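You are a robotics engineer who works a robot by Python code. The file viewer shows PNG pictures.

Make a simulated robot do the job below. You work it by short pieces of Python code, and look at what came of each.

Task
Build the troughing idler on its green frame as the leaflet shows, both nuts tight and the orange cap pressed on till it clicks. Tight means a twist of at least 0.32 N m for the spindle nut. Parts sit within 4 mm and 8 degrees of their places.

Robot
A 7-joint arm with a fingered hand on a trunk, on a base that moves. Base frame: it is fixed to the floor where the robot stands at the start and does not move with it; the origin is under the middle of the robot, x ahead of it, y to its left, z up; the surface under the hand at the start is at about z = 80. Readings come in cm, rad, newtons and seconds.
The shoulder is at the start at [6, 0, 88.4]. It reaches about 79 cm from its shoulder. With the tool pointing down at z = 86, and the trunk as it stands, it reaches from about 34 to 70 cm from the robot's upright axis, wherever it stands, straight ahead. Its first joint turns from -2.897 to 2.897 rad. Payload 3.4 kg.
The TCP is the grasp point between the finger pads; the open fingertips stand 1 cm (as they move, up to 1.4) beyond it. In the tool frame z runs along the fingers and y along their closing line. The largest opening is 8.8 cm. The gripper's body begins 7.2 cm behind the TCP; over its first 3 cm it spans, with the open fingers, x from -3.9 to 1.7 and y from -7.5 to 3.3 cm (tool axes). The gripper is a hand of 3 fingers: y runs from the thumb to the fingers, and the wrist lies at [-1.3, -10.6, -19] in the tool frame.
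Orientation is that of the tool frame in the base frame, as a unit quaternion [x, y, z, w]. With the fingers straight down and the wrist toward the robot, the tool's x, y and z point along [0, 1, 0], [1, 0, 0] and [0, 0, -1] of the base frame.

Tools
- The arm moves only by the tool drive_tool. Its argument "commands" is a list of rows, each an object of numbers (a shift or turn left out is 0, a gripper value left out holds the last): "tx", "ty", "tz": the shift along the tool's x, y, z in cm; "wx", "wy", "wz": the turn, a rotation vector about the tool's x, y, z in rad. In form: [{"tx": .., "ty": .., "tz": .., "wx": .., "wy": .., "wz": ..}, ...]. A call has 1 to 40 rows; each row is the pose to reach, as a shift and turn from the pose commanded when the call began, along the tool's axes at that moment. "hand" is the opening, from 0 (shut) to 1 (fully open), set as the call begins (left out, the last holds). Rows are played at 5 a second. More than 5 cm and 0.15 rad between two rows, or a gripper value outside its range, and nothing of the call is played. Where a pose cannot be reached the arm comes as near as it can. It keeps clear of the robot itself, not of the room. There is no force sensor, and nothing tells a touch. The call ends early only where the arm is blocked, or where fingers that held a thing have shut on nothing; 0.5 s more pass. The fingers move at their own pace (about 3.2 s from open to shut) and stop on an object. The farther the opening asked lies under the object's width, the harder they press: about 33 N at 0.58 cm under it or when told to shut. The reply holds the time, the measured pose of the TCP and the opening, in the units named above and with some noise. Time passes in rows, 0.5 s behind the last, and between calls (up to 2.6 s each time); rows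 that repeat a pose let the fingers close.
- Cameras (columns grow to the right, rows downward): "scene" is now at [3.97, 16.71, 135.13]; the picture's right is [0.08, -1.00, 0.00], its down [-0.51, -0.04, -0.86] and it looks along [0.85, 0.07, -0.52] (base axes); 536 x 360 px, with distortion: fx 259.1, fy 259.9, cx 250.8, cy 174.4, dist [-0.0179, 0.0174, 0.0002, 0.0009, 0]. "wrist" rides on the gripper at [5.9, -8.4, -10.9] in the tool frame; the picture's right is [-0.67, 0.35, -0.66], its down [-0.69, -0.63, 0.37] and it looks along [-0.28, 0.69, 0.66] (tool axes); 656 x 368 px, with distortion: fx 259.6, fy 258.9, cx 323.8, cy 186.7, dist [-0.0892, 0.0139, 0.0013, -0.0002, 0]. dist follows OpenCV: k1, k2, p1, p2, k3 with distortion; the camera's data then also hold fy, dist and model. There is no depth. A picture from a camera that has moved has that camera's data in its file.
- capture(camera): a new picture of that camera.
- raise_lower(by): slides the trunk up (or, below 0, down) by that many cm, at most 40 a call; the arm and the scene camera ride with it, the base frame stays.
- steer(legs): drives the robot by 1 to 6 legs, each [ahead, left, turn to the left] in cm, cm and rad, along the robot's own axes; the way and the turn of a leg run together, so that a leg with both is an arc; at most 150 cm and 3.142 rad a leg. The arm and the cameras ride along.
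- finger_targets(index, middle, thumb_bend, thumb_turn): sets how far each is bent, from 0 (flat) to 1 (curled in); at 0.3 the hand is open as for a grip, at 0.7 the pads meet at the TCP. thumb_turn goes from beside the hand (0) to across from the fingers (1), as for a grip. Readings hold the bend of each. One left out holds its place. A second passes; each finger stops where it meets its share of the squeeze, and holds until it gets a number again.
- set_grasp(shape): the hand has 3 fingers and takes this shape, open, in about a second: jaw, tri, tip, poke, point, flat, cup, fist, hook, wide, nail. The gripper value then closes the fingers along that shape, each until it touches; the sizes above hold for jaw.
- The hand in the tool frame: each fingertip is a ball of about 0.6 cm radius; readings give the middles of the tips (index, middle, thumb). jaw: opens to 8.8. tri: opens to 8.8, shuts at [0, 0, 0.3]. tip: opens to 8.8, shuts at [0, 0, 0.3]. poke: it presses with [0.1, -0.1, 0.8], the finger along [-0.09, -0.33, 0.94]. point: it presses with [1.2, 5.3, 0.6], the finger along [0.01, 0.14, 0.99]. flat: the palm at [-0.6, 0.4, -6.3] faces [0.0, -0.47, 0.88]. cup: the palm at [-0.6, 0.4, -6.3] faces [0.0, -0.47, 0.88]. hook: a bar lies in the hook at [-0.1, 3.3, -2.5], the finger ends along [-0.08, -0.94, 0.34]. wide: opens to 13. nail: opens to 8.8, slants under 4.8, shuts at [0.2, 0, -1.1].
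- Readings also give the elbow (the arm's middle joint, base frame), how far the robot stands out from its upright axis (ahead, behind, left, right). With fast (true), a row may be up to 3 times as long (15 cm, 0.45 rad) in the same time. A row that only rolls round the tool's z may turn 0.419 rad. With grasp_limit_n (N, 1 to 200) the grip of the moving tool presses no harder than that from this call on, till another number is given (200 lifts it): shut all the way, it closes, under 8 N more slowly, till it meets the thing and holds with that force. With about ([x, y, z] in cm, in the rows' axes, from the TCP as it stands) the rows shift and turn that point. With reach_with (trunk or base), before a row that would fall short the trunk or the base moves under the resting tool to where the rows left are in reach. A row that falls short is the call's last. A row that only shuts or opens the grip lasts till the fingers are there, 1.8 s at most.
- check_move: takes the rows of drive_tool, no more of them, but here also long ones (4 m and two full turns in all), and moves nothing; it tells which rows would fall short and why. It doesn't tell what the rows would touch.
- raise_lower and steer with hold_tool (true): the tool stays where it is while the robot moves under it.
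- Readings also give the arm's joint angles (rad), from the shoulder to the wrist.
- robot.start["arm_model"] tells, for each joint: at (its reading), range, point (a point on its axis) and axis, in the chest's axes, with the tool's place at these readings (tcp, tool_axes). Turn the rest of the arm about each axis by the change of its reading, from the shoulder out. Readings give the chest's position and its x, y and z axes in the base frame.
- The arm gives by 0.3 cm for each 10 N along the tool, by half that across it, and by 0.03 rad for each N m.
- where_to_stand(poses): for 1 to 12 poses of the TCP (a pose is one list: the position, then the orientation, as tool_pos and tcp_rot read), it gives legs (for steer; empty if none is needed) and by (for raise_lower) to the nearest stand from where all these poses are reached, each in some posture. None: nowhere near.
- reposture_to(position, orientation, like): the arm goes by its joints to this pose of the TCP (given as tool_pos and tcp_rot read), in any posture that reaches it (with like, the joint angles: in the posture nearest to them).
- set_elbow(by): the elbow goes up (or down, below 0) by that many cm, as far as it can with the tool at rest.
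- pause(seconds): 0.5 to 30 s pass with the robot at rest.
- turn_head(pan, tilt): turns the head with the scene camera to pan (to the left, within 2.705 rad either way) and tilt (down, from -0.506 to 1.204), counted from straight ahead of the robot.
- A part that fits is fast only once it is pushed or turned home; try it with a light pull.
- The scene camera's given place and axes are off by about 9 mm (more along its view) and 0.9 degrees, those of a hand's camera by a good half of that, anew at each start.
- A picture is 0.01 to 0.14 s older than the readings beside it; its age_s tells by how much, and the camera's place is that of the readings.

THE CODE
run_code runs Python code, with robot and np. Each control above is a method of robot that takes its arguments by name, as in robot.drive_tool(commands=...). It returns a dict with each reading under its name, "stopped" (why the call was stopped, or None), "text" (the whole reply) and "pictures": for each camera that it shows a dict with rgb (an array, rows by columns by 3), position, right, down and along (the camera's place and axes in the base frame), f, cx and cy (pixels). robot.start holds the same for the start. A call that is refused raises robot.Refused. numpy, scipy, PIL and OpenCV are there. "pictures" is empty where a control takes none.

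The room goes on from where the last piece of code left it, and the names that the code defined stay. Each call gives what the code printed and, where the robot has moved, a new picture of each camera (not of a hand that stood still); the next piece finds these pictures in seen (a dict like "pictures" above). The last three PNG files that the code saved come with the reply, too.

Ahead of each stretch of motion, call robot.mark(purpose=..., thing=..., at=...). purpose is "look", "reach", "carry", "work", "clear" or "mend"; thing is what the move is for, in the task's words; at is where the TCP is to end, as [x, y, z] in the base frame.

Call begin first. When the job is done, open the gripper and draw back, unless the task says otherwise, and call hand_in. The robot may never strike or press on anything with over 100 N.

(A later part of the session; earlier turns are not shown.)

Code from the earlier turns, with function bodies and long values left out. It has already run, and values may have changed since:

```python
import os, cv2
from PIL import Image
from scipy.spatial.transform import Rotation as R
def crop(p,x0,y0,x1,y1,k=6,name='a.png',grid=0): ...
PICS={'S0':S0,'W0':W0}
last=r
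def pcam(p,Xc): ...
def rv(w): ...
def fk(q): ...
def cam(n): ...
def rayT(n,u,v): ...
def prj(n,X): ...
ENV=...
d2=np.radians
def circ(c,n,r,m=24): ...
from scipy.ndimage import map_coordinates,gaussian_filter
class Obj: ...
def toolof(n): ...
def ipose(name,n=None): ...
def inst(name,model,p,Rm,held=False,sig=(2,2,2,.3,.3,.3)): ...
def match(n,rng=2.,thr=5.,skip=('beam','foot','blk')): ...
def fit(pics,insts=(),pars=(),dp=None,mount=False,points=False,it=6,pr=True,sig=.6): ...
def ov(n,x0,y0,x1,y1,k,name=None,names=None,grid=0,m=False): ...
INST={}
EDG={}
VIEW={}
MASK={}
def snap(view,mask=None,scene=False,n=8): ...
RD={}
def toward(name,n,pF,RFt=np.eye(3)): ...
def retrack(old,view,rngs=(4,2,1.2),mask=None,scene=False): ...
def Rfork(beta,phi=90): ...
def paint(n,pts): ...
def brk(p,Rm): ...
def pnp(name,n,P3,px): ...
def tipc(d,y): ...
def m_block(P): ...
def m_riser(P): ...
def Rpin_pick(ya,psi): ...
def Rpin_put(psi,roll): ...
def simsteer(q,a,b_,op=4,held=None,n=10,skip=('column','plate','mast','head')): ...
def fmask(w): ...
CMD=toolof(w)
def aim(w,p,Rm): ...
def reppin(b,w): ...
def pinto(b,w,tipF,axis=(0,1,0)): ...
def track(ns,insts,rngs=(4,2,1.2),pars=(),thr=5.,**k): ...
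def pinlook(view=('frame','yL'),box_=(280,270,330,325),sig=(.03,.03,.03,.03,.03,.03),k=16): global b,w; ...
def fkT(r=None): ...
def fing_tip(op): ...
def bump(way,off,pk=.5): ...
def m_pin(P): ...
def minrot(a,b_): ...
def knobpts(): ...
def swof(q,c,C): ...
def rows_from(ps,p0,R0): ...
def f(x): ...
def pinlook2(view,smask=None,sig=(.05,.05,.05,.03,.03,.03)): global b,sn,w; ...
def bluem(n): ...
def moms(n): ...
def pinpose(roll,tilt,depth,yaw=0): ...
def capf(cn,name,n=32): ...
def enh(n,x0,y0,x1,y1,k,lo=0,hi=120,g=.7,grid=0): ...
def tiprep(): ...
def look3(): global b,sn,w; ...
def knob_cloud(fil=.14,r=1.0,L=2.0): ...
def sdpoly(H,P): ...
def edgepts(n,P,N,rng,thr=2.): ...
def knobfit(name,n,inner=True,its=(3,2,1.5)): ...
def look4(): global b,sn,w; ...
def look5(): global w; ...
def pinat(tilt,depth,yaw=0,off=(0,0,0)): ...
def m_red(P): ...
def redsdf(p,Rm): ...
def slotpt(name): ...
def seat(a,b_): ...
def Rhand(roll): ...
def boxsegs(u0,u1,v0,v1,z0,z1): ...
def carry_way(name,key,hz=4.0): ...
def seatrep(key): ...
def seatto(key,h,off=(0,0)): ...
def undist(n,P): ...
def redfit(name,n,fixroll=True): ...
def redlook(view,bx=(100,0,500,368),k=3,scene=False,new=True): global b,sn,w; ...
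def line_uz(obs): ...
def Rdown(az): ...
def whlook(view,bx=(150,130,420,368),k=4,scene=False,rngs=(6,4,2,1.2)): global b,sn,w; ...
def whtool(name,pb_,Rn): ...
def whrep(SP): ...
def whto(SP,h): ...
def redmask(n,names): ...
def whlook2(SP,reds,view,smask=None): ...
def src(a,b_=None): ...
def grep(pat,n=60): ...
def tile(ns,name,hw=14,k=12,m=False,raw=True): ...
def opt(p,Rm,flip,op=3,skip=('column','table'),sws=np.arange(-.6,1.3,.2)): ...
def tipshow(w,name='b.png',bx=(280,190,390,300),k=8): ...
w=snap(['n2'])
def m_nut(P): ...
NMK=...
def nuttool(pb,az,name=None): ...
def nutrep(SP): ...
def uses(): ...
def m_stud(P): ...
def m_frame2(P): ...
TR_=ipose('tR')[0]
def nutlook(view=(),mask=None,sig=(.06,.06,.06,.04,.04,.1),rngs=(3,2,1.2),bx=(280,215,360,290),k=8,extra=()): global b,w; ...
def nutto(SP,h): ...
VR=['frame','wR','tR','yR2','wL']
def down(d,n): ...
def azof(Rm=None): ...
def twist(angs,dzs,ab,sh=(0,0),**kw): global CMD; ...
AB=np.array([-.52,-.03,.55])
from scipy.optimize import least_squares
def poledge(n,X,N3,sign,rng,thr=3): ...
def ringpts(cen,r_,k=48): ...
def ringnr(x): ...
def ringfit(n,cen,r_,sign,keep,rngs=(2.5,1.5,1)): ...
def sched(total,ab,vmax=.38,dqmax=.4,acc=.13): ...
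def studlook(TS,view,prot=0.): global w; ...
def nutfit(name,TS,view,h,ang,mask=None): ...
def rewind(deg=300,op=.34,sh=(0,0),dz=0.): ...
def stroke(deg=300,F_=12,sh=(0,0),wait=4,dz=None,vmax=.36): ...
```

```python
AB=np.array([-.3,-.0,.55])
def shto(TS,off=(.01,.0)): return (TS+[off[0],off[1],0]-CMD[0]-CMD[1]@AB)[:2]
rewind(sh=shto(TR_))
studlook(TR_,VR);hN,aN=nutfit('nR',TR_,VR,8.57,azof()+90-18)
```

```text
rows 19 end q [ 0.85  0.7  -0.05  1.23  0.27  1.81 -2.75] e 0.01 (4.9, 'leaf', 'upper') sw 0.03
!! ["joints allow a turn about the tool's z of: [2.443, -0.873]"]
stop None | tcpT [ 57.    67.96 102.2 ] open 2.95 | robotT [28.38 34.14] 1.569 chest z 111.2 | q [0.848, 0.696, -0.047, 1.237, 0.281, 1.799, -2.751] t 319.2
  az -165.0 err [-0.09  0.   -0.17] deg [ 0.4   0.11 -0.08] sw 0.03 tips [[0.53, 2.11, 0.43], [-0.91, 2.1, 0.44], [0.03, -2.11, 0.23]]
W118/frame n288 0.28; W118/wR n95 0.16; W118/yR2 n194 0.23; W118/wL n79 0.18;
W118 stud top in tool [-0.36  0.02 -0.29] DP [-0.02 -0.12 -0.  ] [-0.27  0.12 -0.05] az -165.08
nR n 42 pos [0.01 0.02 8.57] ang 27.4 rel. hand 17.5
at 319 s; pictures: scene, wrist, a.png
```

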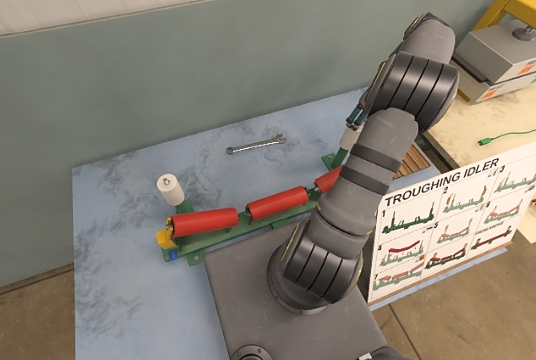

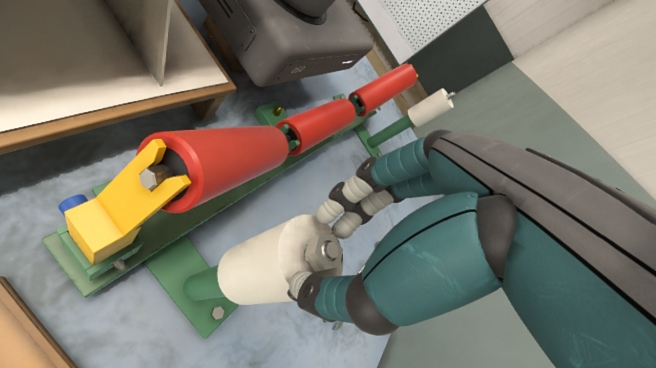

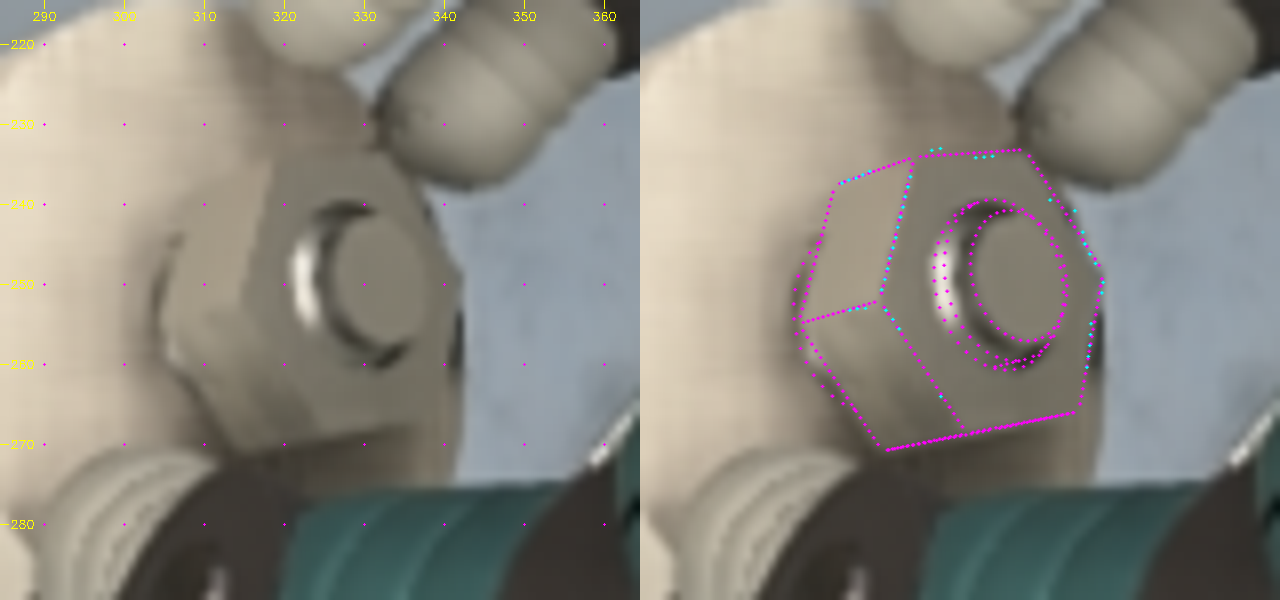

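```python
stroke(dz=.1,F_=10)
studlook(TR_,VR);hN,aN=nutfit('nR',TR_,VR,8.45,azof()+90-17,NMK);im_=Image.open('a.png').copy();im_.save('b.png')
rel=(azof(toolof(w)[1])+90-aN)%60
if 8<rel<28:
    rewind(sh=shto(TR_))
    studlook(TR_,VR);hN,aN=nutfit('nR',TR_,VR,8.45,azof()+90-18)
```

```text
rows 20 end q [ 0.69  0.66  0.04  1.3  -0.27  1.79  2.78] e 0.00 (4.9, 'leaf', 'upper') sw -0.02
!! ["joints allow a turn about the tool's z of: [0.698, -2.269]"]
stop None | tcpT [ 57.33  68.17 102.06] open 1.17 | robotT [28.39 34.14] 1.569 chest z 111.24 | q [0.656, 0.665, -0.01, 1.295, -0.241, 1.777, 2.768] t 325.7
  az -105.0 err [ 0.03  0.01 -0.21] deg [ 0.25 -0.02 -0.39] sw 0.01 tips [[0.4, 0.67, 0.26], [-0.9, 1.11, 0.25], [-0.04, -1.34, 0.2]]
W119/frame n225 0.22; W119/wR n101 0.22; W119/yR2 n161 0.23; W119/wL n27 0.27;
W119 stud top in tool [-0.37 -0.01 -0.47] DP [-0.09  0.06 -0.11] [-0.2  -0.    0.05] az -105.36
nR n 22 pos [ 0.   -0.    8.48] ang 28.0 rel. hand 16.7
rows 19 end q [ 0.82  0.7  -0.09  1.24  0.3   1.81 -2.76] e 0.00 (5.0, 'leaf', 'upper') sw 0.06
!! ["joints allow a turn about the tool's z of: [2.443, -0.873]"]
stop None | tcpT [ 57.07  67.98 102.21] open 2.84 | robotT [28.38 34.14] 1.569 chest z 111.22 | q [0.874, 0.696, -0.007, 1.237, 0.264, 1.794, -2.737] t 331.4
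  az -165.0 err [-0.02  0.03 -0.06] deg [0.51 0.08 0.08] sw 0.00 tips [[0.54, 2.1, 0.2], [-0.89, 2.02, 0.32], [0.01, -2.21, 0.27]]
W120/frame n284 0.32; W120/wR n96 0.19; W120/yR2 n193 0.22; W120/wL n79 0.19;
W120 stud top in tool [-0.29  0.01 -0.33] DP [ 0.03 -0.01 -0.03] [-0.08 -0.01 -0.11] az -165.14
nR n 49 pos [0.01 0.01 8.46] ang 29.7 rel. hand 15.1
at 331 s; pictures: scene, wrist, b.png, a.png
```

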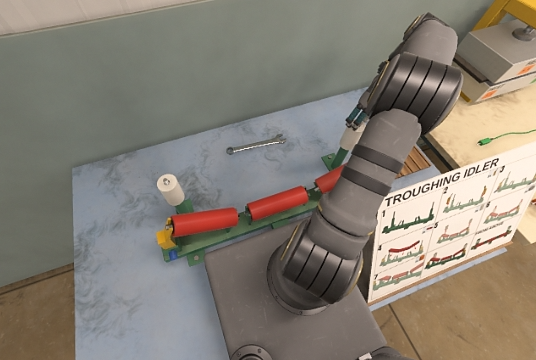

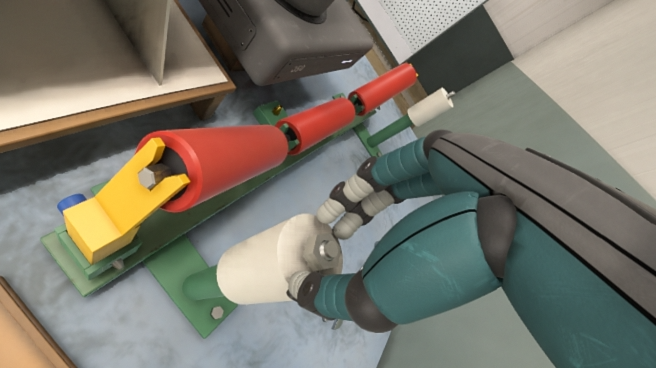

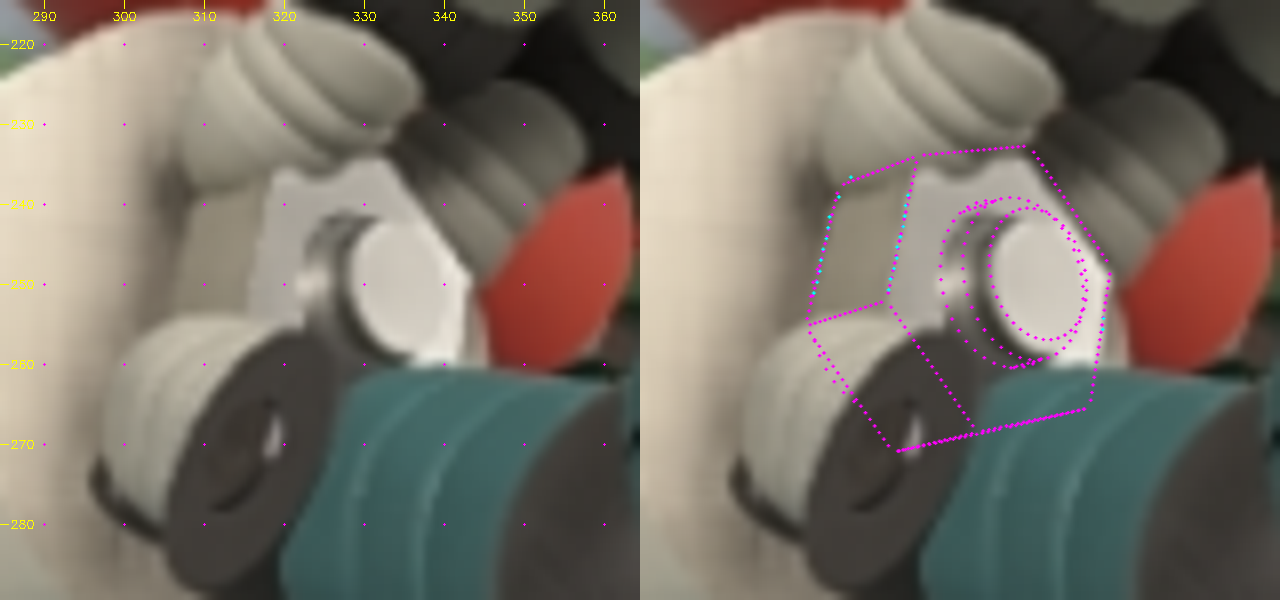

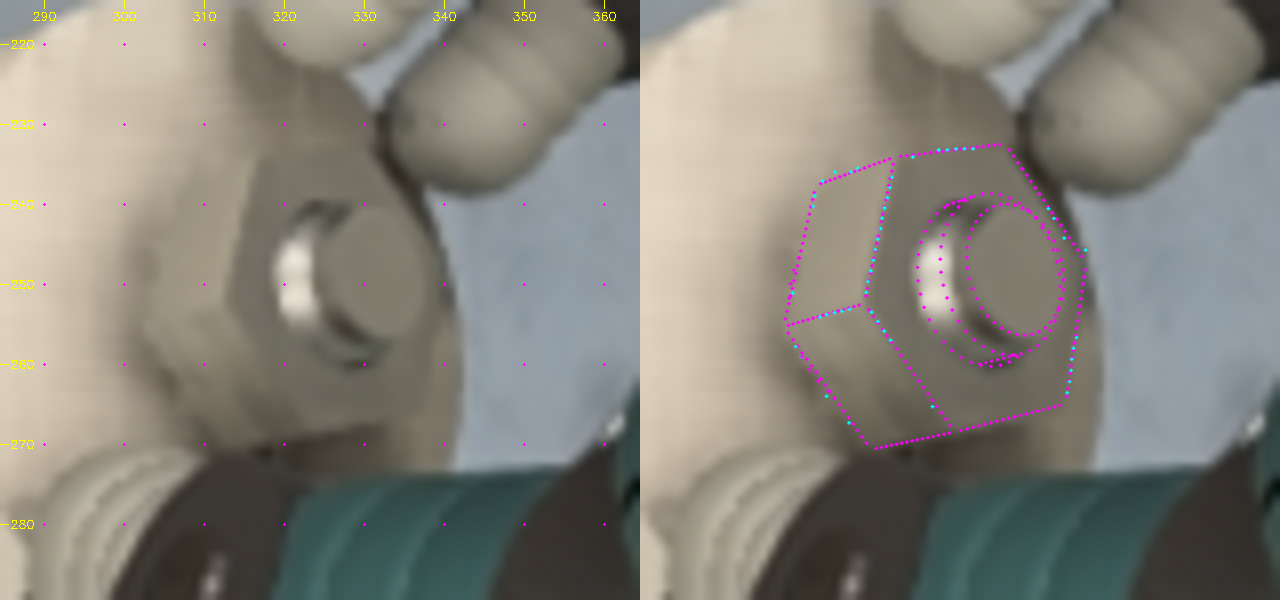

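```python
stroke(205,dz=.08,F_=10)
studlook(TR_,VR);hN,aN=nutfit('nR',TR_,VR,8.37,azof()+90-15,NMK)
```

```text
rows 16 end q [ 0.75  0.13  0.21  2.08 -0.87  0.88  1.75] e 0.00 (4.8, 'leaf', 'upper') sw -0.03
!! ["joints allow a turn about the tool's z of: [2.443, -0.698]"]
stop None | tcpT [ 57.01  68.61 102.19] open 0.81 | robotT [28.38 34.14] 1.569 chest z 111.3 | q [0.677, 0.134, 0.14, 2.073, -0.86, 0.876, 1.759] t 337.1
  az -10.0 err [-0.05  0.07  0.  ] deg [ 0.12 -0.08 -0.3 ] sw -0.02 tips [[0.5, 0.87, 0.32], [-0.96, 1.06, 0.42], [0.06, -1.1, 0.31]]
W121/frame n63 0.21; W121/wR n90 0.22;
W121 stud top in tool [-0.37 -0.01 -0.59] DP [ 0.07  0.08 -0.19] [-0.1  -0.    0.03] az -10.26
nR n 25 pos [0.01 0.01 8.23] ang 56.4 rel. hand 23.3
at 337 s; pictures: scene, wrist, a.png
```

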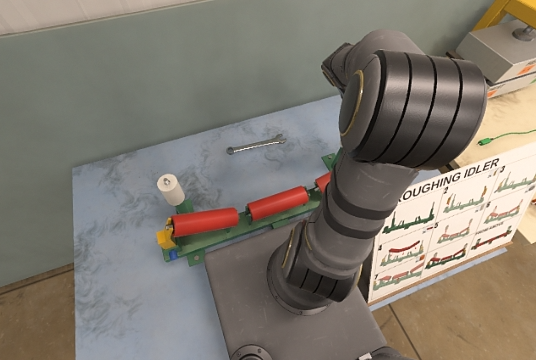

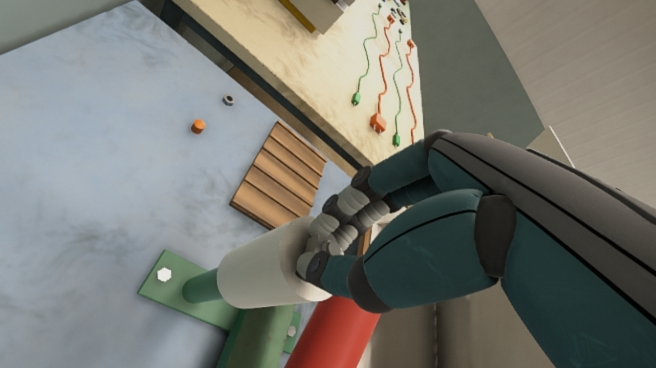

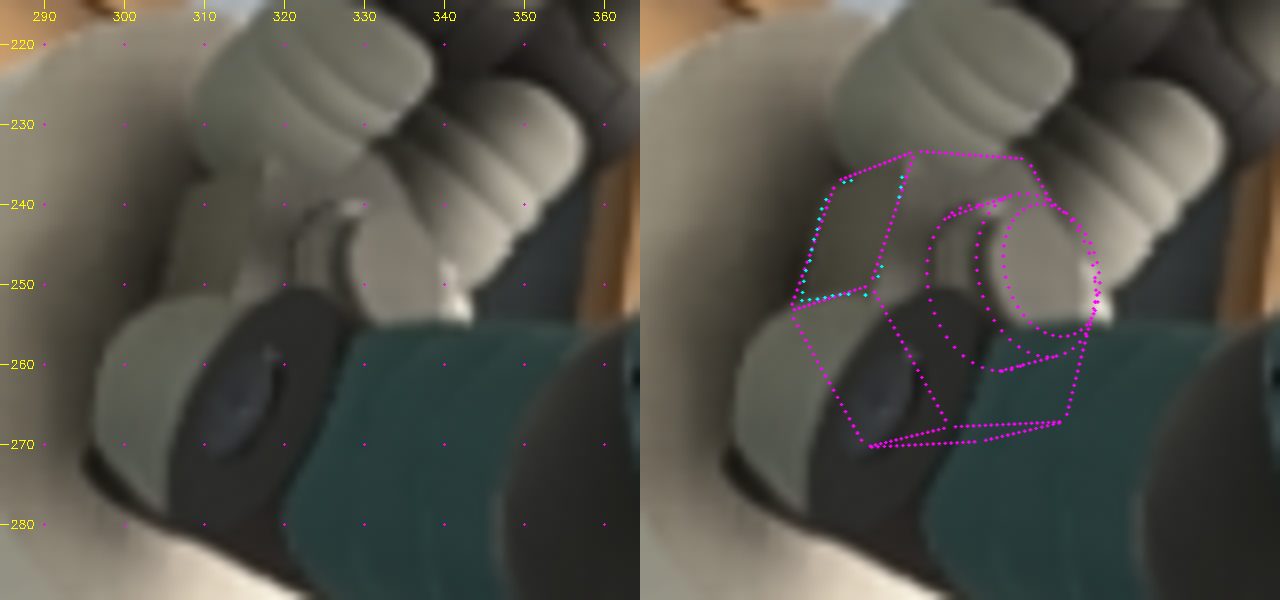

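```python
stroke(95,dz=.04,F_=10,wait=0)
studlook(TR_,VR);hN,aN=nutfit('nR',TR_,VR,8.33,azof()+90-20,NMK)
```

```text
rows 7 end q [ 0.66  0.66  0.01  1.3  -0.25  1.78  2.77] e 0.00 (6.0, 'leaf', 'upper') sw -0.00
!! ["joints allow a turn about the tool's z of: [0.698, -2.269]"]
stop None | tcpT [ 57.34  68.19 102.08] open 0.76 | robotT [28.39 34.14] 1.569 chest z 111.31 | q [0.661, 0.668, -0.002, 1.292, -0.246, 1.778, 2.765] t 339.1
  az -105.0 err [ 0.04  0.03 -0.07] deg [0.22 0.1  0.02] sw 0.00 tips [[0.5, 0.87, 0.32], [-0.96, 1.19, 0.48], [-0.01, -1.15, 0.29]]
W122/frame n219 0.18; W122/wR n99 0.20; W122/yR2 n159 0.24; W122/wL n27 0.29;
W122 stud top in tool [-0.35  0.09 -0.47] DP [-0.01  0.04 -0.1 ] [-0.21 -0.11 -0.07] az -104.99
nR n 21 pos [-0.    0.    8.33] ang 27.6 rel. hand 17.4
at 339 s; pictures: scene, wrist, a.png
```

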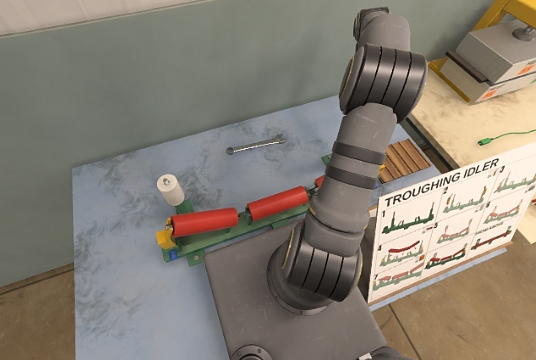

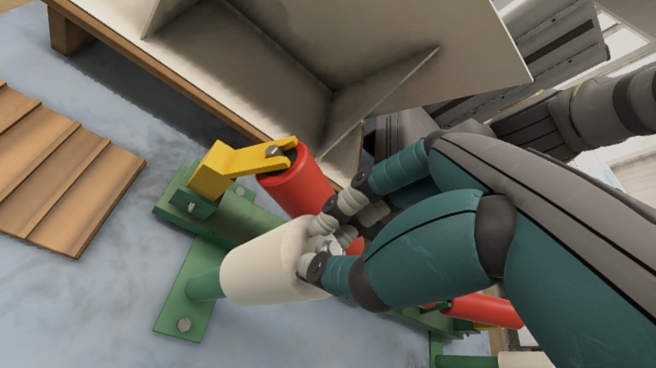

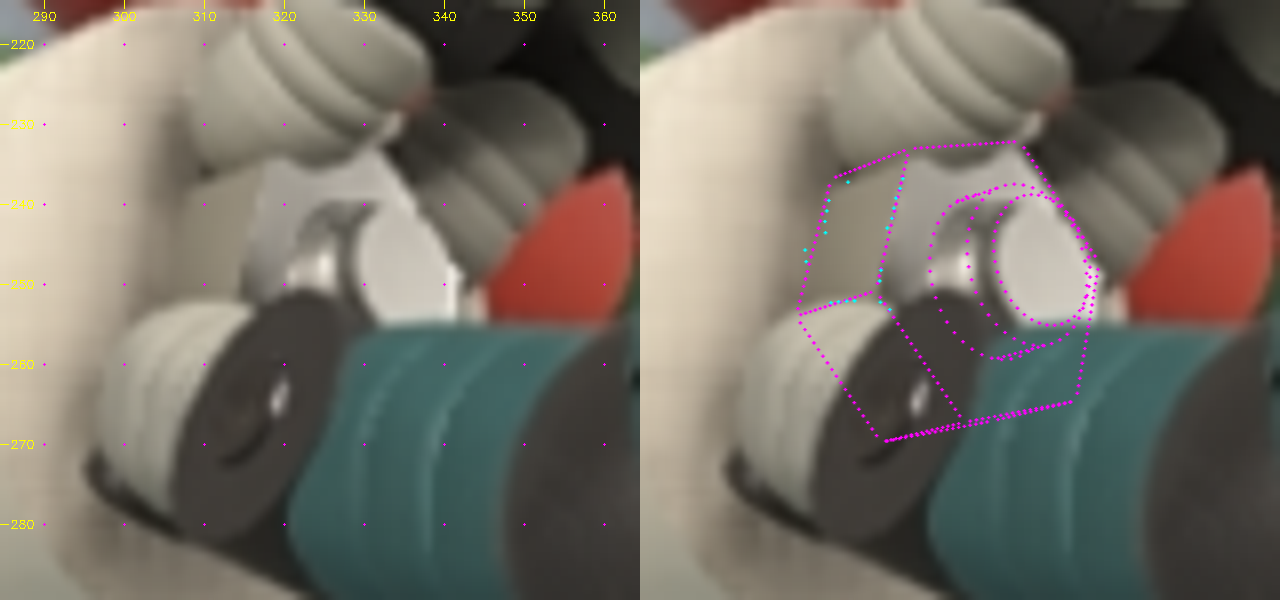

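```python
rewind(sh=shto(TR_),dz=.08)
studlook(TR_,VR);hN,aN=nutfit('nR',TR_,VR,8.33,azof()+90-18)
```

```text
rows 19 end q [ 0.83  0.7  -0.07  1.24  0.29  1.8  -2.75] e 0.01 (5.0, 'leaf', 'upper') sw 0.05
!! ["joints allow a turn about the tool's z of: [2.443, -0.873]"]
stop None | tcpT [ 57.14  68.   101.99] open 3.18 | robotT [28.38 34.14] 1.569 chest z 111.3 | q [0.86, 0.702, -0.03, 1.237, 0.272, 1.792, -2.749] t 344.9
  az -165.0 err [ 0.06  0.05 -0.08] deg [0.43 0.22 0.34] sw 0.02 tips [[0.5, 2.13, 0.27], [-1.05, 2.05, 0.37], [0.0, -2.13, 0.23]]
W123/frame n287 0.22; W123/wR n94 0.50; W123/yR2 n191 0.26; W123/wL n78 0.21;
W123 stud top in tool [-0.32  0.05 -0.54] DP [-0.02 -0.13  0.04] [-0.2  -0.01 -0.03] az -164.95
nR n 45 pos [0.01 0.02 8.39] ang 30.7 rel. hand 14.3
at 345 s; pictures: scene, wrist, a.png
```

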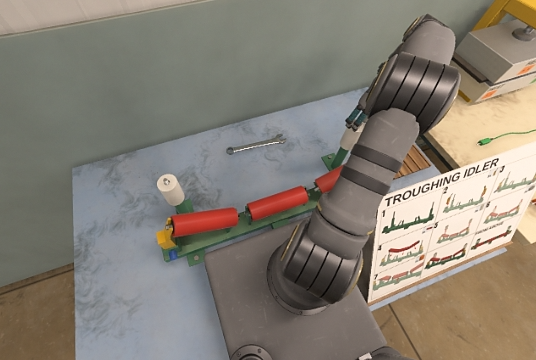

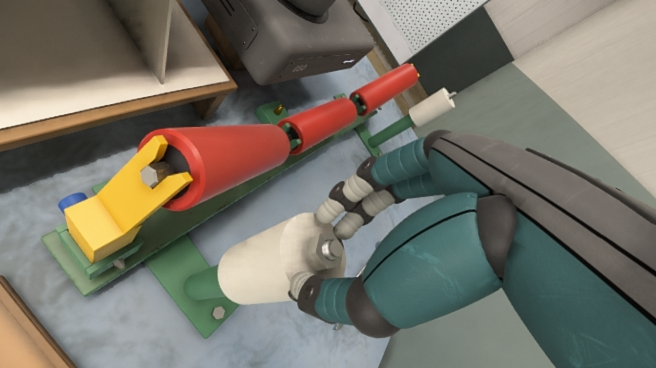

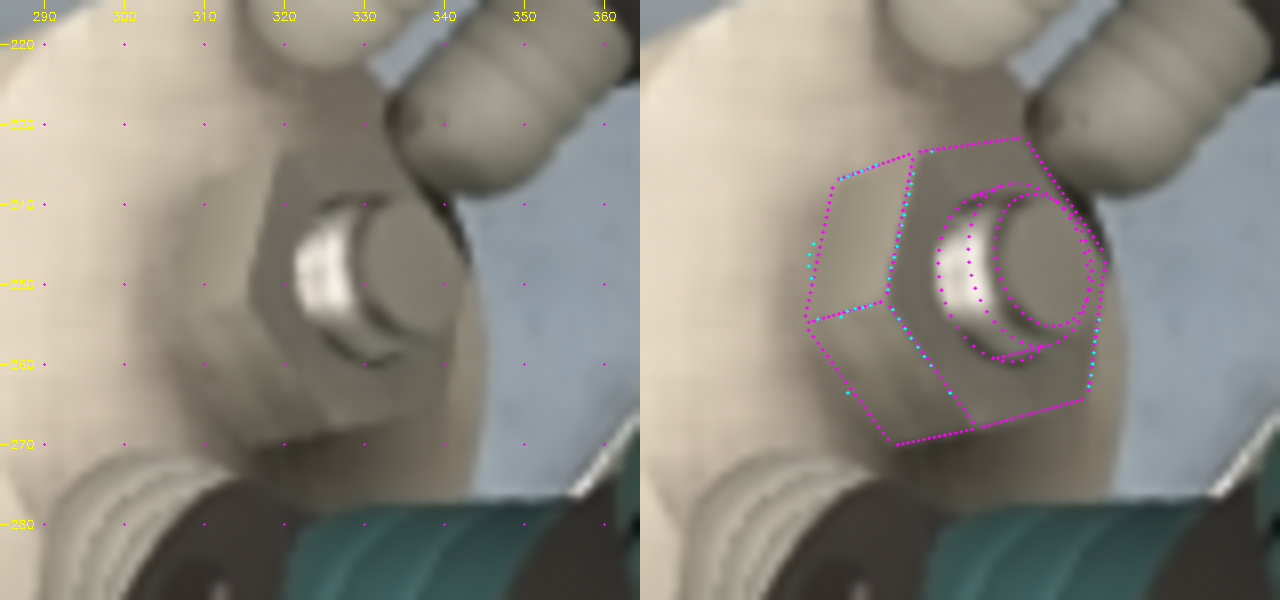

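```python
stroke(100,dz=.04,F_=10)
studlook(TR_,VR);hN,aN=nutfit('nR',TR_,VR,8.28,azof()+90-17,NMK)
```

```text
rows 7 end q [ 0.85  0.16 -0.2   2.03  0.86  0.85 -1.7 ] e 0.00 (4.9, 'leaf', 'upper') sw 0.03
!! ["joints allow a turn about the tool's z of: [0.698, -2.618]"]
stop None | tcpT [ 56.62  68.17 101.93] open 1.44 | robotT [28.38 34.14] 1.569 chest z 111.37 | q [0.869, 0.171, -0.187, 2.032, 0.869, 0.843, -1.703] t 349.2
  az 95.0 err [-0.09 -0.05 -0.1 ] deg [ 0.23  0.22 -0.2 ] sw 0.03 tips [[0.47, 1.22, 0.15], [-0.9, 1.23, 0.29], [0.01, -1.15, 0.2]]
W124/frame n57 1.45; W124/wR n100 0.19;
W124 stud top in tool [-0.51  0.04 -0.56] DP [-0.18 -0.08 -0.2 ] [-0.14 -0.13  0.03] az 94.83
nR n 22 pos [-0.01  0.    8.08] ang 44.7 rel. hand 20.1
at 349 s; pictures: scene, wrist, a.png
```

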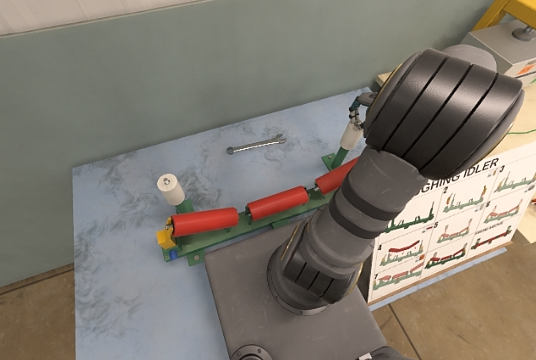

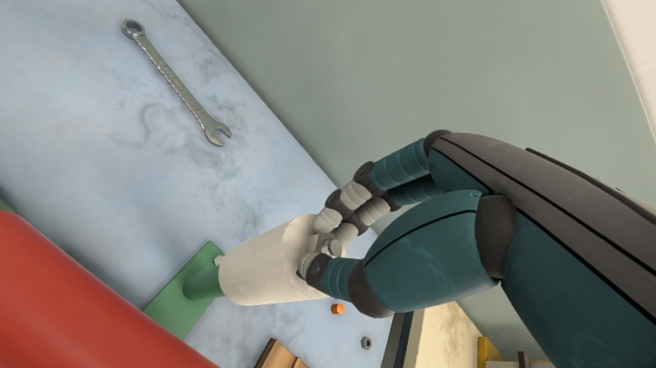

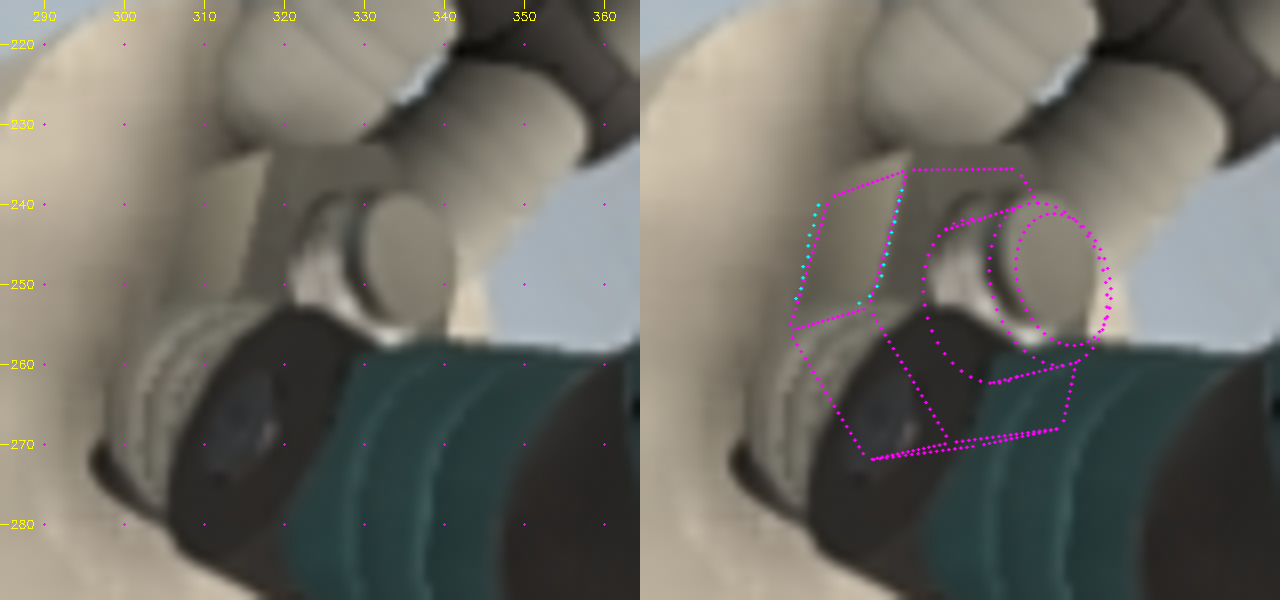

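```python
stroke(80,dz=-.07,F_=10,wait=0)
studlook(TR_,VR);hN,aN=nutfit('nR',TR_,VR,8.25,azof()+90-17,NMK)
```

```text
rows 9 end q [ 0.78  0.01  0.14  2.22 -0.85  0.53  1.33] e 0.00 (6.1, 'rR', 'tip') sw -0.00
!! ["joints allow a turn about the tool's z of: [2.793, -0.175]"]
stop None | tcpT [ 56.87  68.63 102.06] open 1.25 | robotT [28.38 34.14] 1.569 chest z 111.21 | q [0.709, 0.016, 0.066, 2.218, -0.848, 0.524, 1.33] t 351.5
  az 15.0 err [-0.07  0.09 -0.04] deg [ 0.12 -0.04  0.08] sw -0.00 tips [[0.45, 1.1, 0.19], [-0.9, 1.19, 0.39], [-0.12, -1.18, 0.3]]
W125/frame n156 0.26; W125/wR n74 0.47; W125/yR2 n84 0.30;
W125 stud top in tool [-0.4   0.1  -0.42] DP [-0.07 -0.07 -0.03] [ 0.09 -0.02  0.16] az 15.19
nR n 21 pos [-0.   -0.01  8.28] ang 31.6 rel. hand 13.6
at 352 s; pictures: scene, wrist, a.png
```

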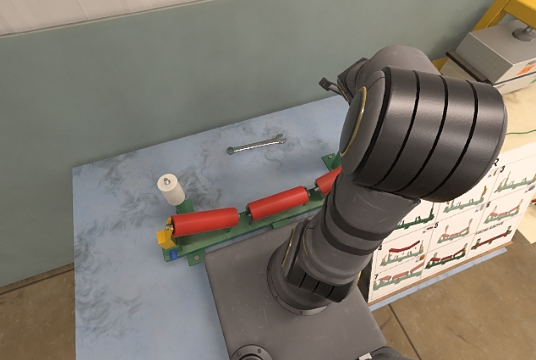

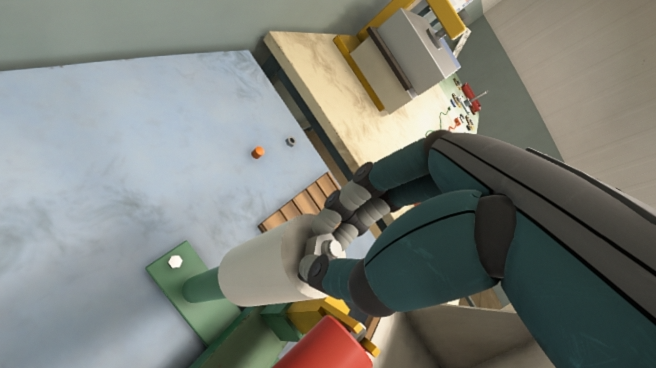

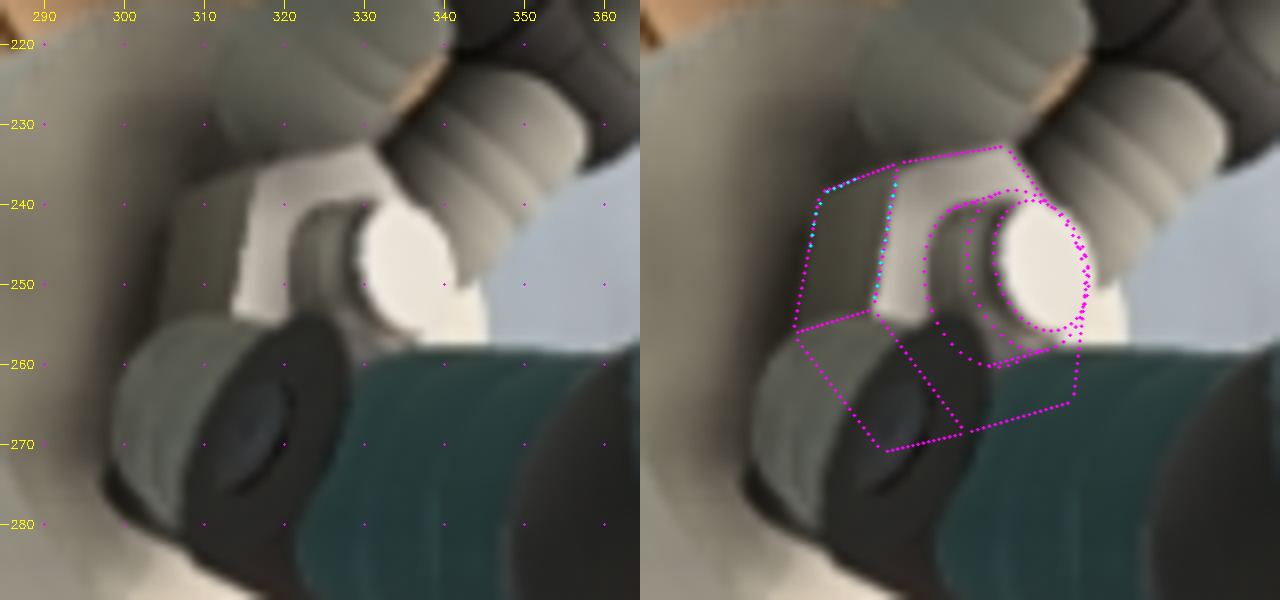

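```python
stroke(85,dz=.03,F_=10,wait=0)
studlook(TR_,VR);hN,aN=nutfit('nR',TR_,VR,8.22,azof()+90-10,NMK)
```

```text
rows 6 end q [ 0.59  0.49  0.04  1.57 -0.52  1.53  2.38] e 0.00 (6.0, 'rR', 'tip') sw -0.02
!! ["joints allow a turn about the tool's z of: [1.396, -1.745]"]
stop None | tcpT [ 57.05  68.35 102.04] open 1.2 | robotT [28.38 34.14] 1.569 chest z 111.17 | q [0.606, 0.494, 0.061, 1.569, -0.525, 1.522, 2.391] t 353.3
  az -70.0 err [-0.24  0.   -0.03] deg [ 0.34 -0.12  0.09] sw -0.03 tips [[0.48, 1.15, 0.23], [-0.93, 1.07, 0.31], [-0.54, -1.16, 0.16]]
W126/frame n292 0.27; W126/wR n101 0.61; W126/yR2 n139 0.34;
W126 stud top in tool [-0.09  0.15 -0.45] DP [-0.12  0.04  0.09] [-0.08 -0.26  0.34] az -69.63
nR n 13 pos [-0.   -0.    8.31] ang 15.3 rel. hand 5.1
at 353 s; pictures: scene, wrist, a.png
```

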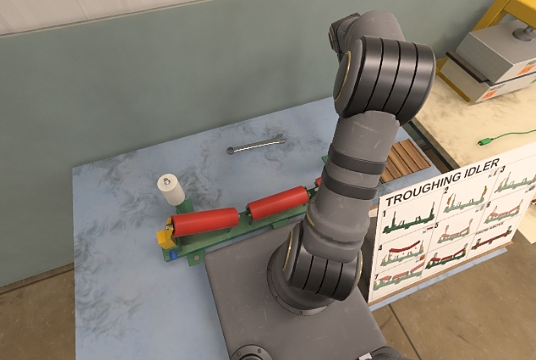

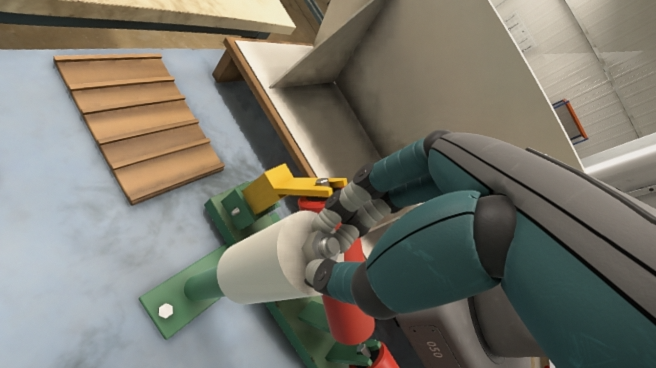

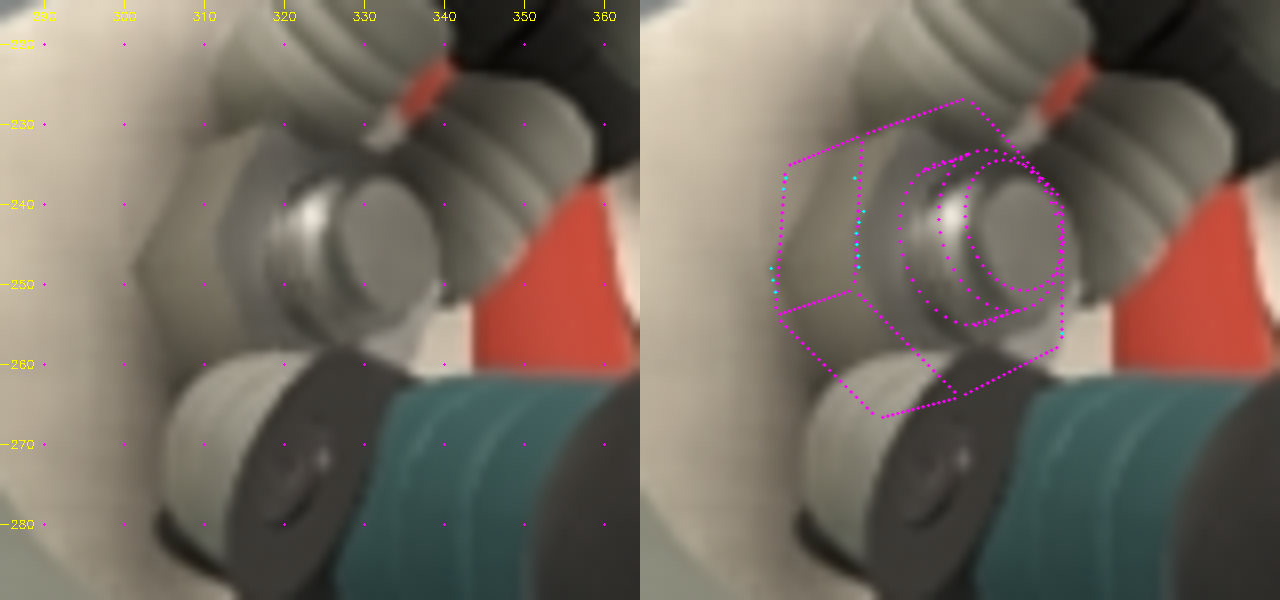

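```python
def relrot(n0,n1,pr=True):
    "small tool motion between two wrist pictures, from the whole scene"
    g0,g1=[cv2.cvtColor(PICS[n]['rgb'],cv2.COLOR_RGB2GRAY) for n in(n0,n1)];m=np.full(g0.shape,255,np.uint8)
    cv2.fillPoly(m,[np.array([(205,250),(285,190),(340,150),(424,118),(450,117),(535,136),(656,200),(656,368),(340,368),(280,325),(205,315)],np.int32)],0);m[:6]=m[-6:]=0;m[:,:6]=m[:,-6:]=0
    hp=lambda g:np.clip((lambda l:(l-gaussian_filter(l,5)))(np.log(g+8.))*250+128,0,255).astype(np.uint8);g0,g1=hp(g0),hp(g1)
    P0=cv2.goodFeaturesToTrack(g0,400,.01,6,mask=m);P1,ok,_=cv2.calcOpticalFlowPyrLK(g0,g1,P0,None,winSize=(15,15),maxLevel=2);Pb,_,_=cv2.calcOpticalFlowPyrLK(g1,g0,P1,None,winSize=(15,15),maxLevel=2)
    ok=(ok[:,0]>0)&(np.linalg.norm(Pb-P0,axis=2)[:,0]<.15);P0,P1=P0[ok,0],P1[ok,0];cc,Rc=cam(n0);D=np.array([rayT(n0,*a)[1] for a in P0]);D/=np.linalg.norm(D,axis=1)[:,None]
    t=np.full(len(D),6.)
    for _ in range(80):
        X=cc+D*t[:,None];d=np.min([f(X) for k,f in ENV.items()]+[X[:,2]],0);t=np.minimum(t+np.maximum(d,0),400)
    X=cc+D*t[:,None];pt,Rt=toolof(n0);Xt=(X-pt)@Rt;ct=Rt.T@(cc-pt);Rct=Rt.T@Rc;x0=pcam(PICS[n0],(Xt-ct)@Rct)
    f=lambda x:(pcam(PICS[n0],((Xt-x[:3])@rv(x[3:])-ct)@Rct)-x0-(P1-P0)).ravel()
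    o=least_squares(f,np.zeros(6),x_scale=[.1]*3+[.005]*3);o=least_squares(f,o.x,loss='cauchy',f_scale=.1,x_scale=[.1]*3+[.005]*3)
    if pr: print(n0,'->',n1,'n',len(P0),'far',(t>60).sum(),'res %.3f'%np.median(np.abs(o.fun)),'shift',o.x[:3].round(3),'turn deg',np.degrees(o.x[3:]).round(3),'=> twist %.2f N m'%(o.x[5]/.03))
    return o.x
def jdiff(n0,n1):
    p0,R0,_,_=fk(np.array(RD[n0]['joint angles']));p1,R1,_,_=fk(np.array(RD[n1]['joint angles']));print('   by joints: shift',(R0.T@(p1-p0)).round(2),'turn',np.degrees(R.from_matrix(R0.T@R1).as_rotvec()).round(2))
w126=w
twist(np.zeros(3),0,AB,hand=.32)
studlook(TR_,VR);hN,aN=nutfit('nR',TR_,VR,8.22,azof()+90-32)
relrot(w126,w);jdiff(w126,w)
```

```text
!! ["joints allow a turn about the tool's z of: [1.396, -1.745]"]
stop None | tcpT [ 57.21  68.43 101.99] open 2.76 | robotT [28.38 34.14] 1.569 chest z 111.25 | q [0.609, 0.494, 0.058, 1.567, -0.52, 1.52, 2.384] t 355.1
  az -70.0 err [-0.08  0.08 -0.08] deg [0.57 0.15 0.09] sw -0.03 tips [[0.51, 1.98, 0.29], [-0.87, 1.95, 0.37], [-0.03, -2.07, 0.32]]
W127/frame n245 0.20; W127/wR n86 0.51; W127/yR2 n133 0.33;
W127 stud top in tool [-0.22  0.   -0.46] DP [-0.22  0.06  0.01] [ 0.03 -0.25  0.31] az -69.64
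nR n 56 pos [-0.08  0.03  8.32] ang 51.0 rel. hand 29.3
W126 -> W127 n 228 far 31 res 0.107 shift [0.14 0.14 0.01] turn deg [ 0.23 -0.22  0.03] => twist 0.02 N m
   by joints: shift [0.08 0.08 0.  ] turn [ 0.28 -0.2   0.1 ]
at 355 s; pictures: scene, wrist, a.png
```

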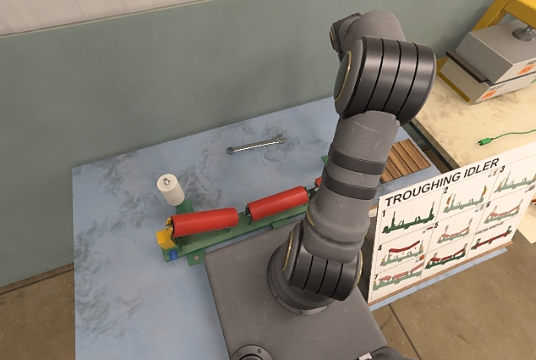

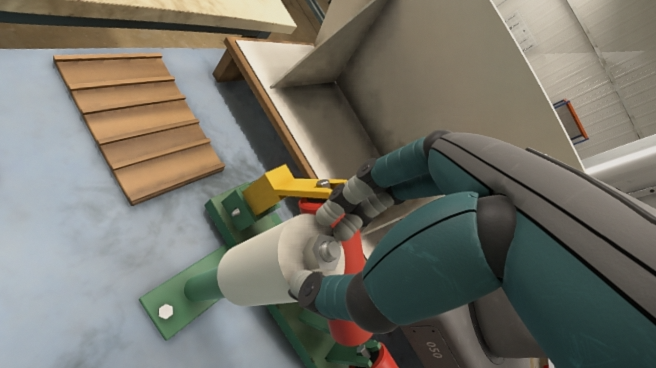

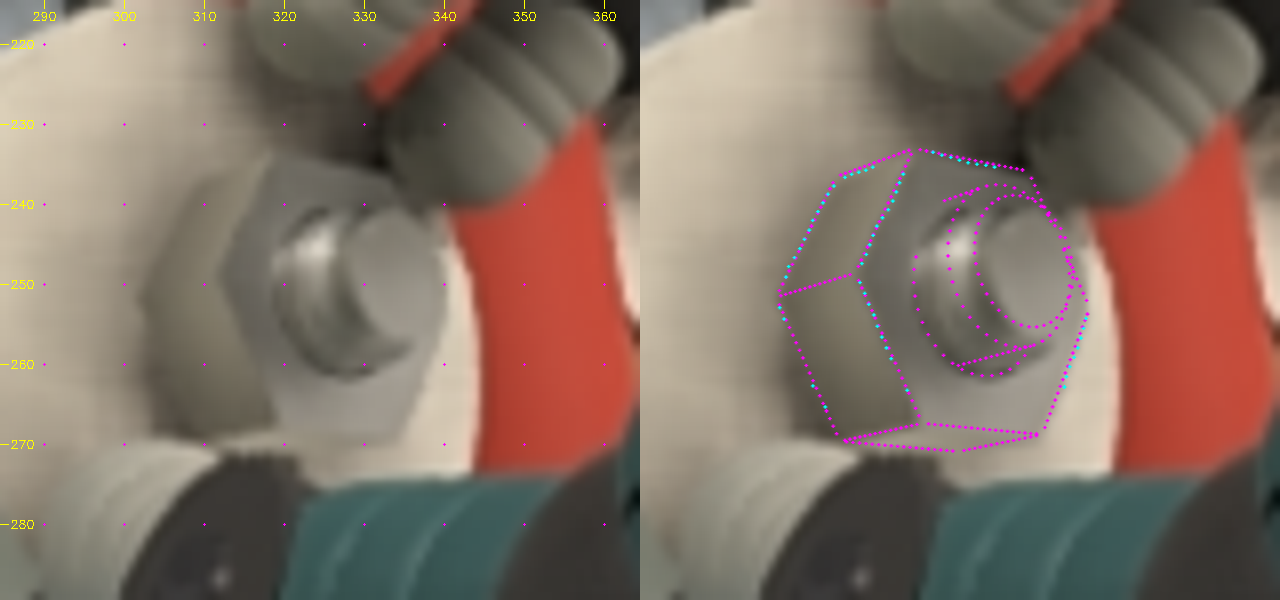

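```python
w127=w;aN0=aN
AB=np.array([-.4,0,.55])
a_=sched(-d2(66),AB,vmax=.36);twist(a_,0,AB,shto(TR_,(.05,-.02)))
twist(np.zeros(6),0,AB,hand=0,grasp_limit_n=200)
def tlook(rel0,TS=None,view=None,name='nR'):
    global hN,aN
    TS=TR_ if TS is None else TS;view=view or VR
    studlook(TS,view);pt,Rt=toolof(w);cc=cam(w)[0];t=np.array(last['fingertips'])
    mk=[cv2.convexHull(prj(w,np.r_[circ(pt+Rt@t[k],pt+Rt@t[k]-cc,.52),circ(pt+Rt@(t[k]+[0,.9,-1.5]),pt+Rt@t[k]-cc,.7)]).astype(np.int32))[:,0].tolist() for k in(0,1)]
    mk+=[cv2.convexHull(prj(w,np.r_[circ(pt+Rt@t[2],pt+Rt@t[2]-cc,.68),circ(pt+Rt@(t[2]+[0,-1.15,-1.6]),pt+Rt@t[2]-cc,.72)]).astype(np.int32))[:,0].tolist()]
    ps_=Rt.T@(TS+[0,0,8.22]-pt);inst('hx','nut',ps_,rv([0,0,d2(rel0)])@np.diag([1.,-1,-1]),True,sig=(.15,.15,.03,.005,.005,.3));inst('hs','stud',ps_+[0,0,8.22],np.diag([1.,-1,-1]),True)
    VIEW[w]=['hx','hs'];MASK[w]=mk
    for rng in(4,3,2,1.2,1):
        match(w,rng,1.5);EDG.pop((w,'hs'),None);fit([w],['hx'],dp=[],pr=False);INST['hs']['p']=ipose('hx')[0]+[0,0,8.22]
    ph,Rh=ipose('hx');rel=np.degrees(np.arctan2(Rh[1,0],Rh[0,0]));print('nut in tool',ph,'rel %.1f'%(rel%60),'world ang %.1f'%((azof(Rt)+90-rel)%60),'n',len(EDG[(w,'hx')][0]))
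    Image.fromarray(np.hstack([crop(PICS[w],285,215,365,290,8,None,10),ov(w,285,215,365,290,8,m=True)])).save('a.png')
tlook(35);wg=w;Image.open('a.png').save('b.png')
twist(d2(np.array([3,9,15,20])),0,AB)
tlook(22)
```

```text
rows 5 end q [ 0.68  0.1   0.12  2.12 -0.87  0.8   1.67] e 0.00 (6.0, 'rR', 'tip') sw -0.01
!! ["joints allow a turn about the tool's z of: [2.443, -0.524]"]
stop None | tcpT [ 57.03  68.68 101.92] open 2.77 | robotT [28.38 34.14] 1.569 chest z 111.25 | q [0.649, 0.105, 0.089, 2.112, -0.867, 0.787, 1.665] t 356.7
  az -4.0 err [-0.05  0.06 -0.15] deg [0.14 0.17 0.04] sw -0.01 tips [[0.51, 1.98, 0.29], [-0.87, 1.95, 0.37], [-0.03, -2.07, 0.32]]
!! ["joints allow a turn about the tool's z of: [2.443, -0.524]"]
stop None | tcpT [ 57.42  68.59 102.01] open 0.25 | robotT [28.39 34.14] 1.569 chest z 111.35 | q [0.653, 0.108, 0.086, 2.107, -0.867, 0.785, 1.662] t 359.4
  az -4.0 err [ 0.35 -0.03 -0.06] deg [ 0.14  0.17 -0.11] sw -0.01 tips [[0.49, 0.82, 0.3], [-1.22, 0.46, 0.2], [0.86, 0.57, -0.25]]
W128/frame n86 0.15; W128/wR n100 0.36; W128/yR2 n4 2.02;
W128 stud top in tool [-0.32 -0.34 -0.63] DP [-0.13  0.1  -0.01] [ 0.06 -0.28  0.03] az -4.20
nut in tool [-0.32 -0.5   0.75] rel 36.2 world ang 49.6 n 80
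!! ["joints allow a turn about the tool's z of: [2.094, -0.873]"]
stop None | tcpT [ 57.49  68.19 101.94] open 0.22 | robotT [28.39 34.14] 1.569 chest z 111.42 | q [0.604, 0.218, 0.077, 1.965, -0.799, 1.044, 1.908] t 360.8
  az -24.0 err [ 0.27 -0.4  -0.13] deg [-0.2  -0.03 -0.11] sw -0.02 tips [[0.39, 0.82, 0.25], [-0.76, 0.55, 0.31], [0.86, 0.57, -0.25]]
W129/frame n63 0.26; W129/wR n102 0.28;
W129 stud top in tool [-0.09 -0.47 -0.6 ] DP [-0.07 -0.13 -0.1 ] [ 0.06 -0.4  -0.03] az -24.21
nut in tool [-0.13 -0.62  0.79] rel 16.3 world ang 49.5 n 91
at 361 s; pictures: scene, wrist, b.png, a.png
```

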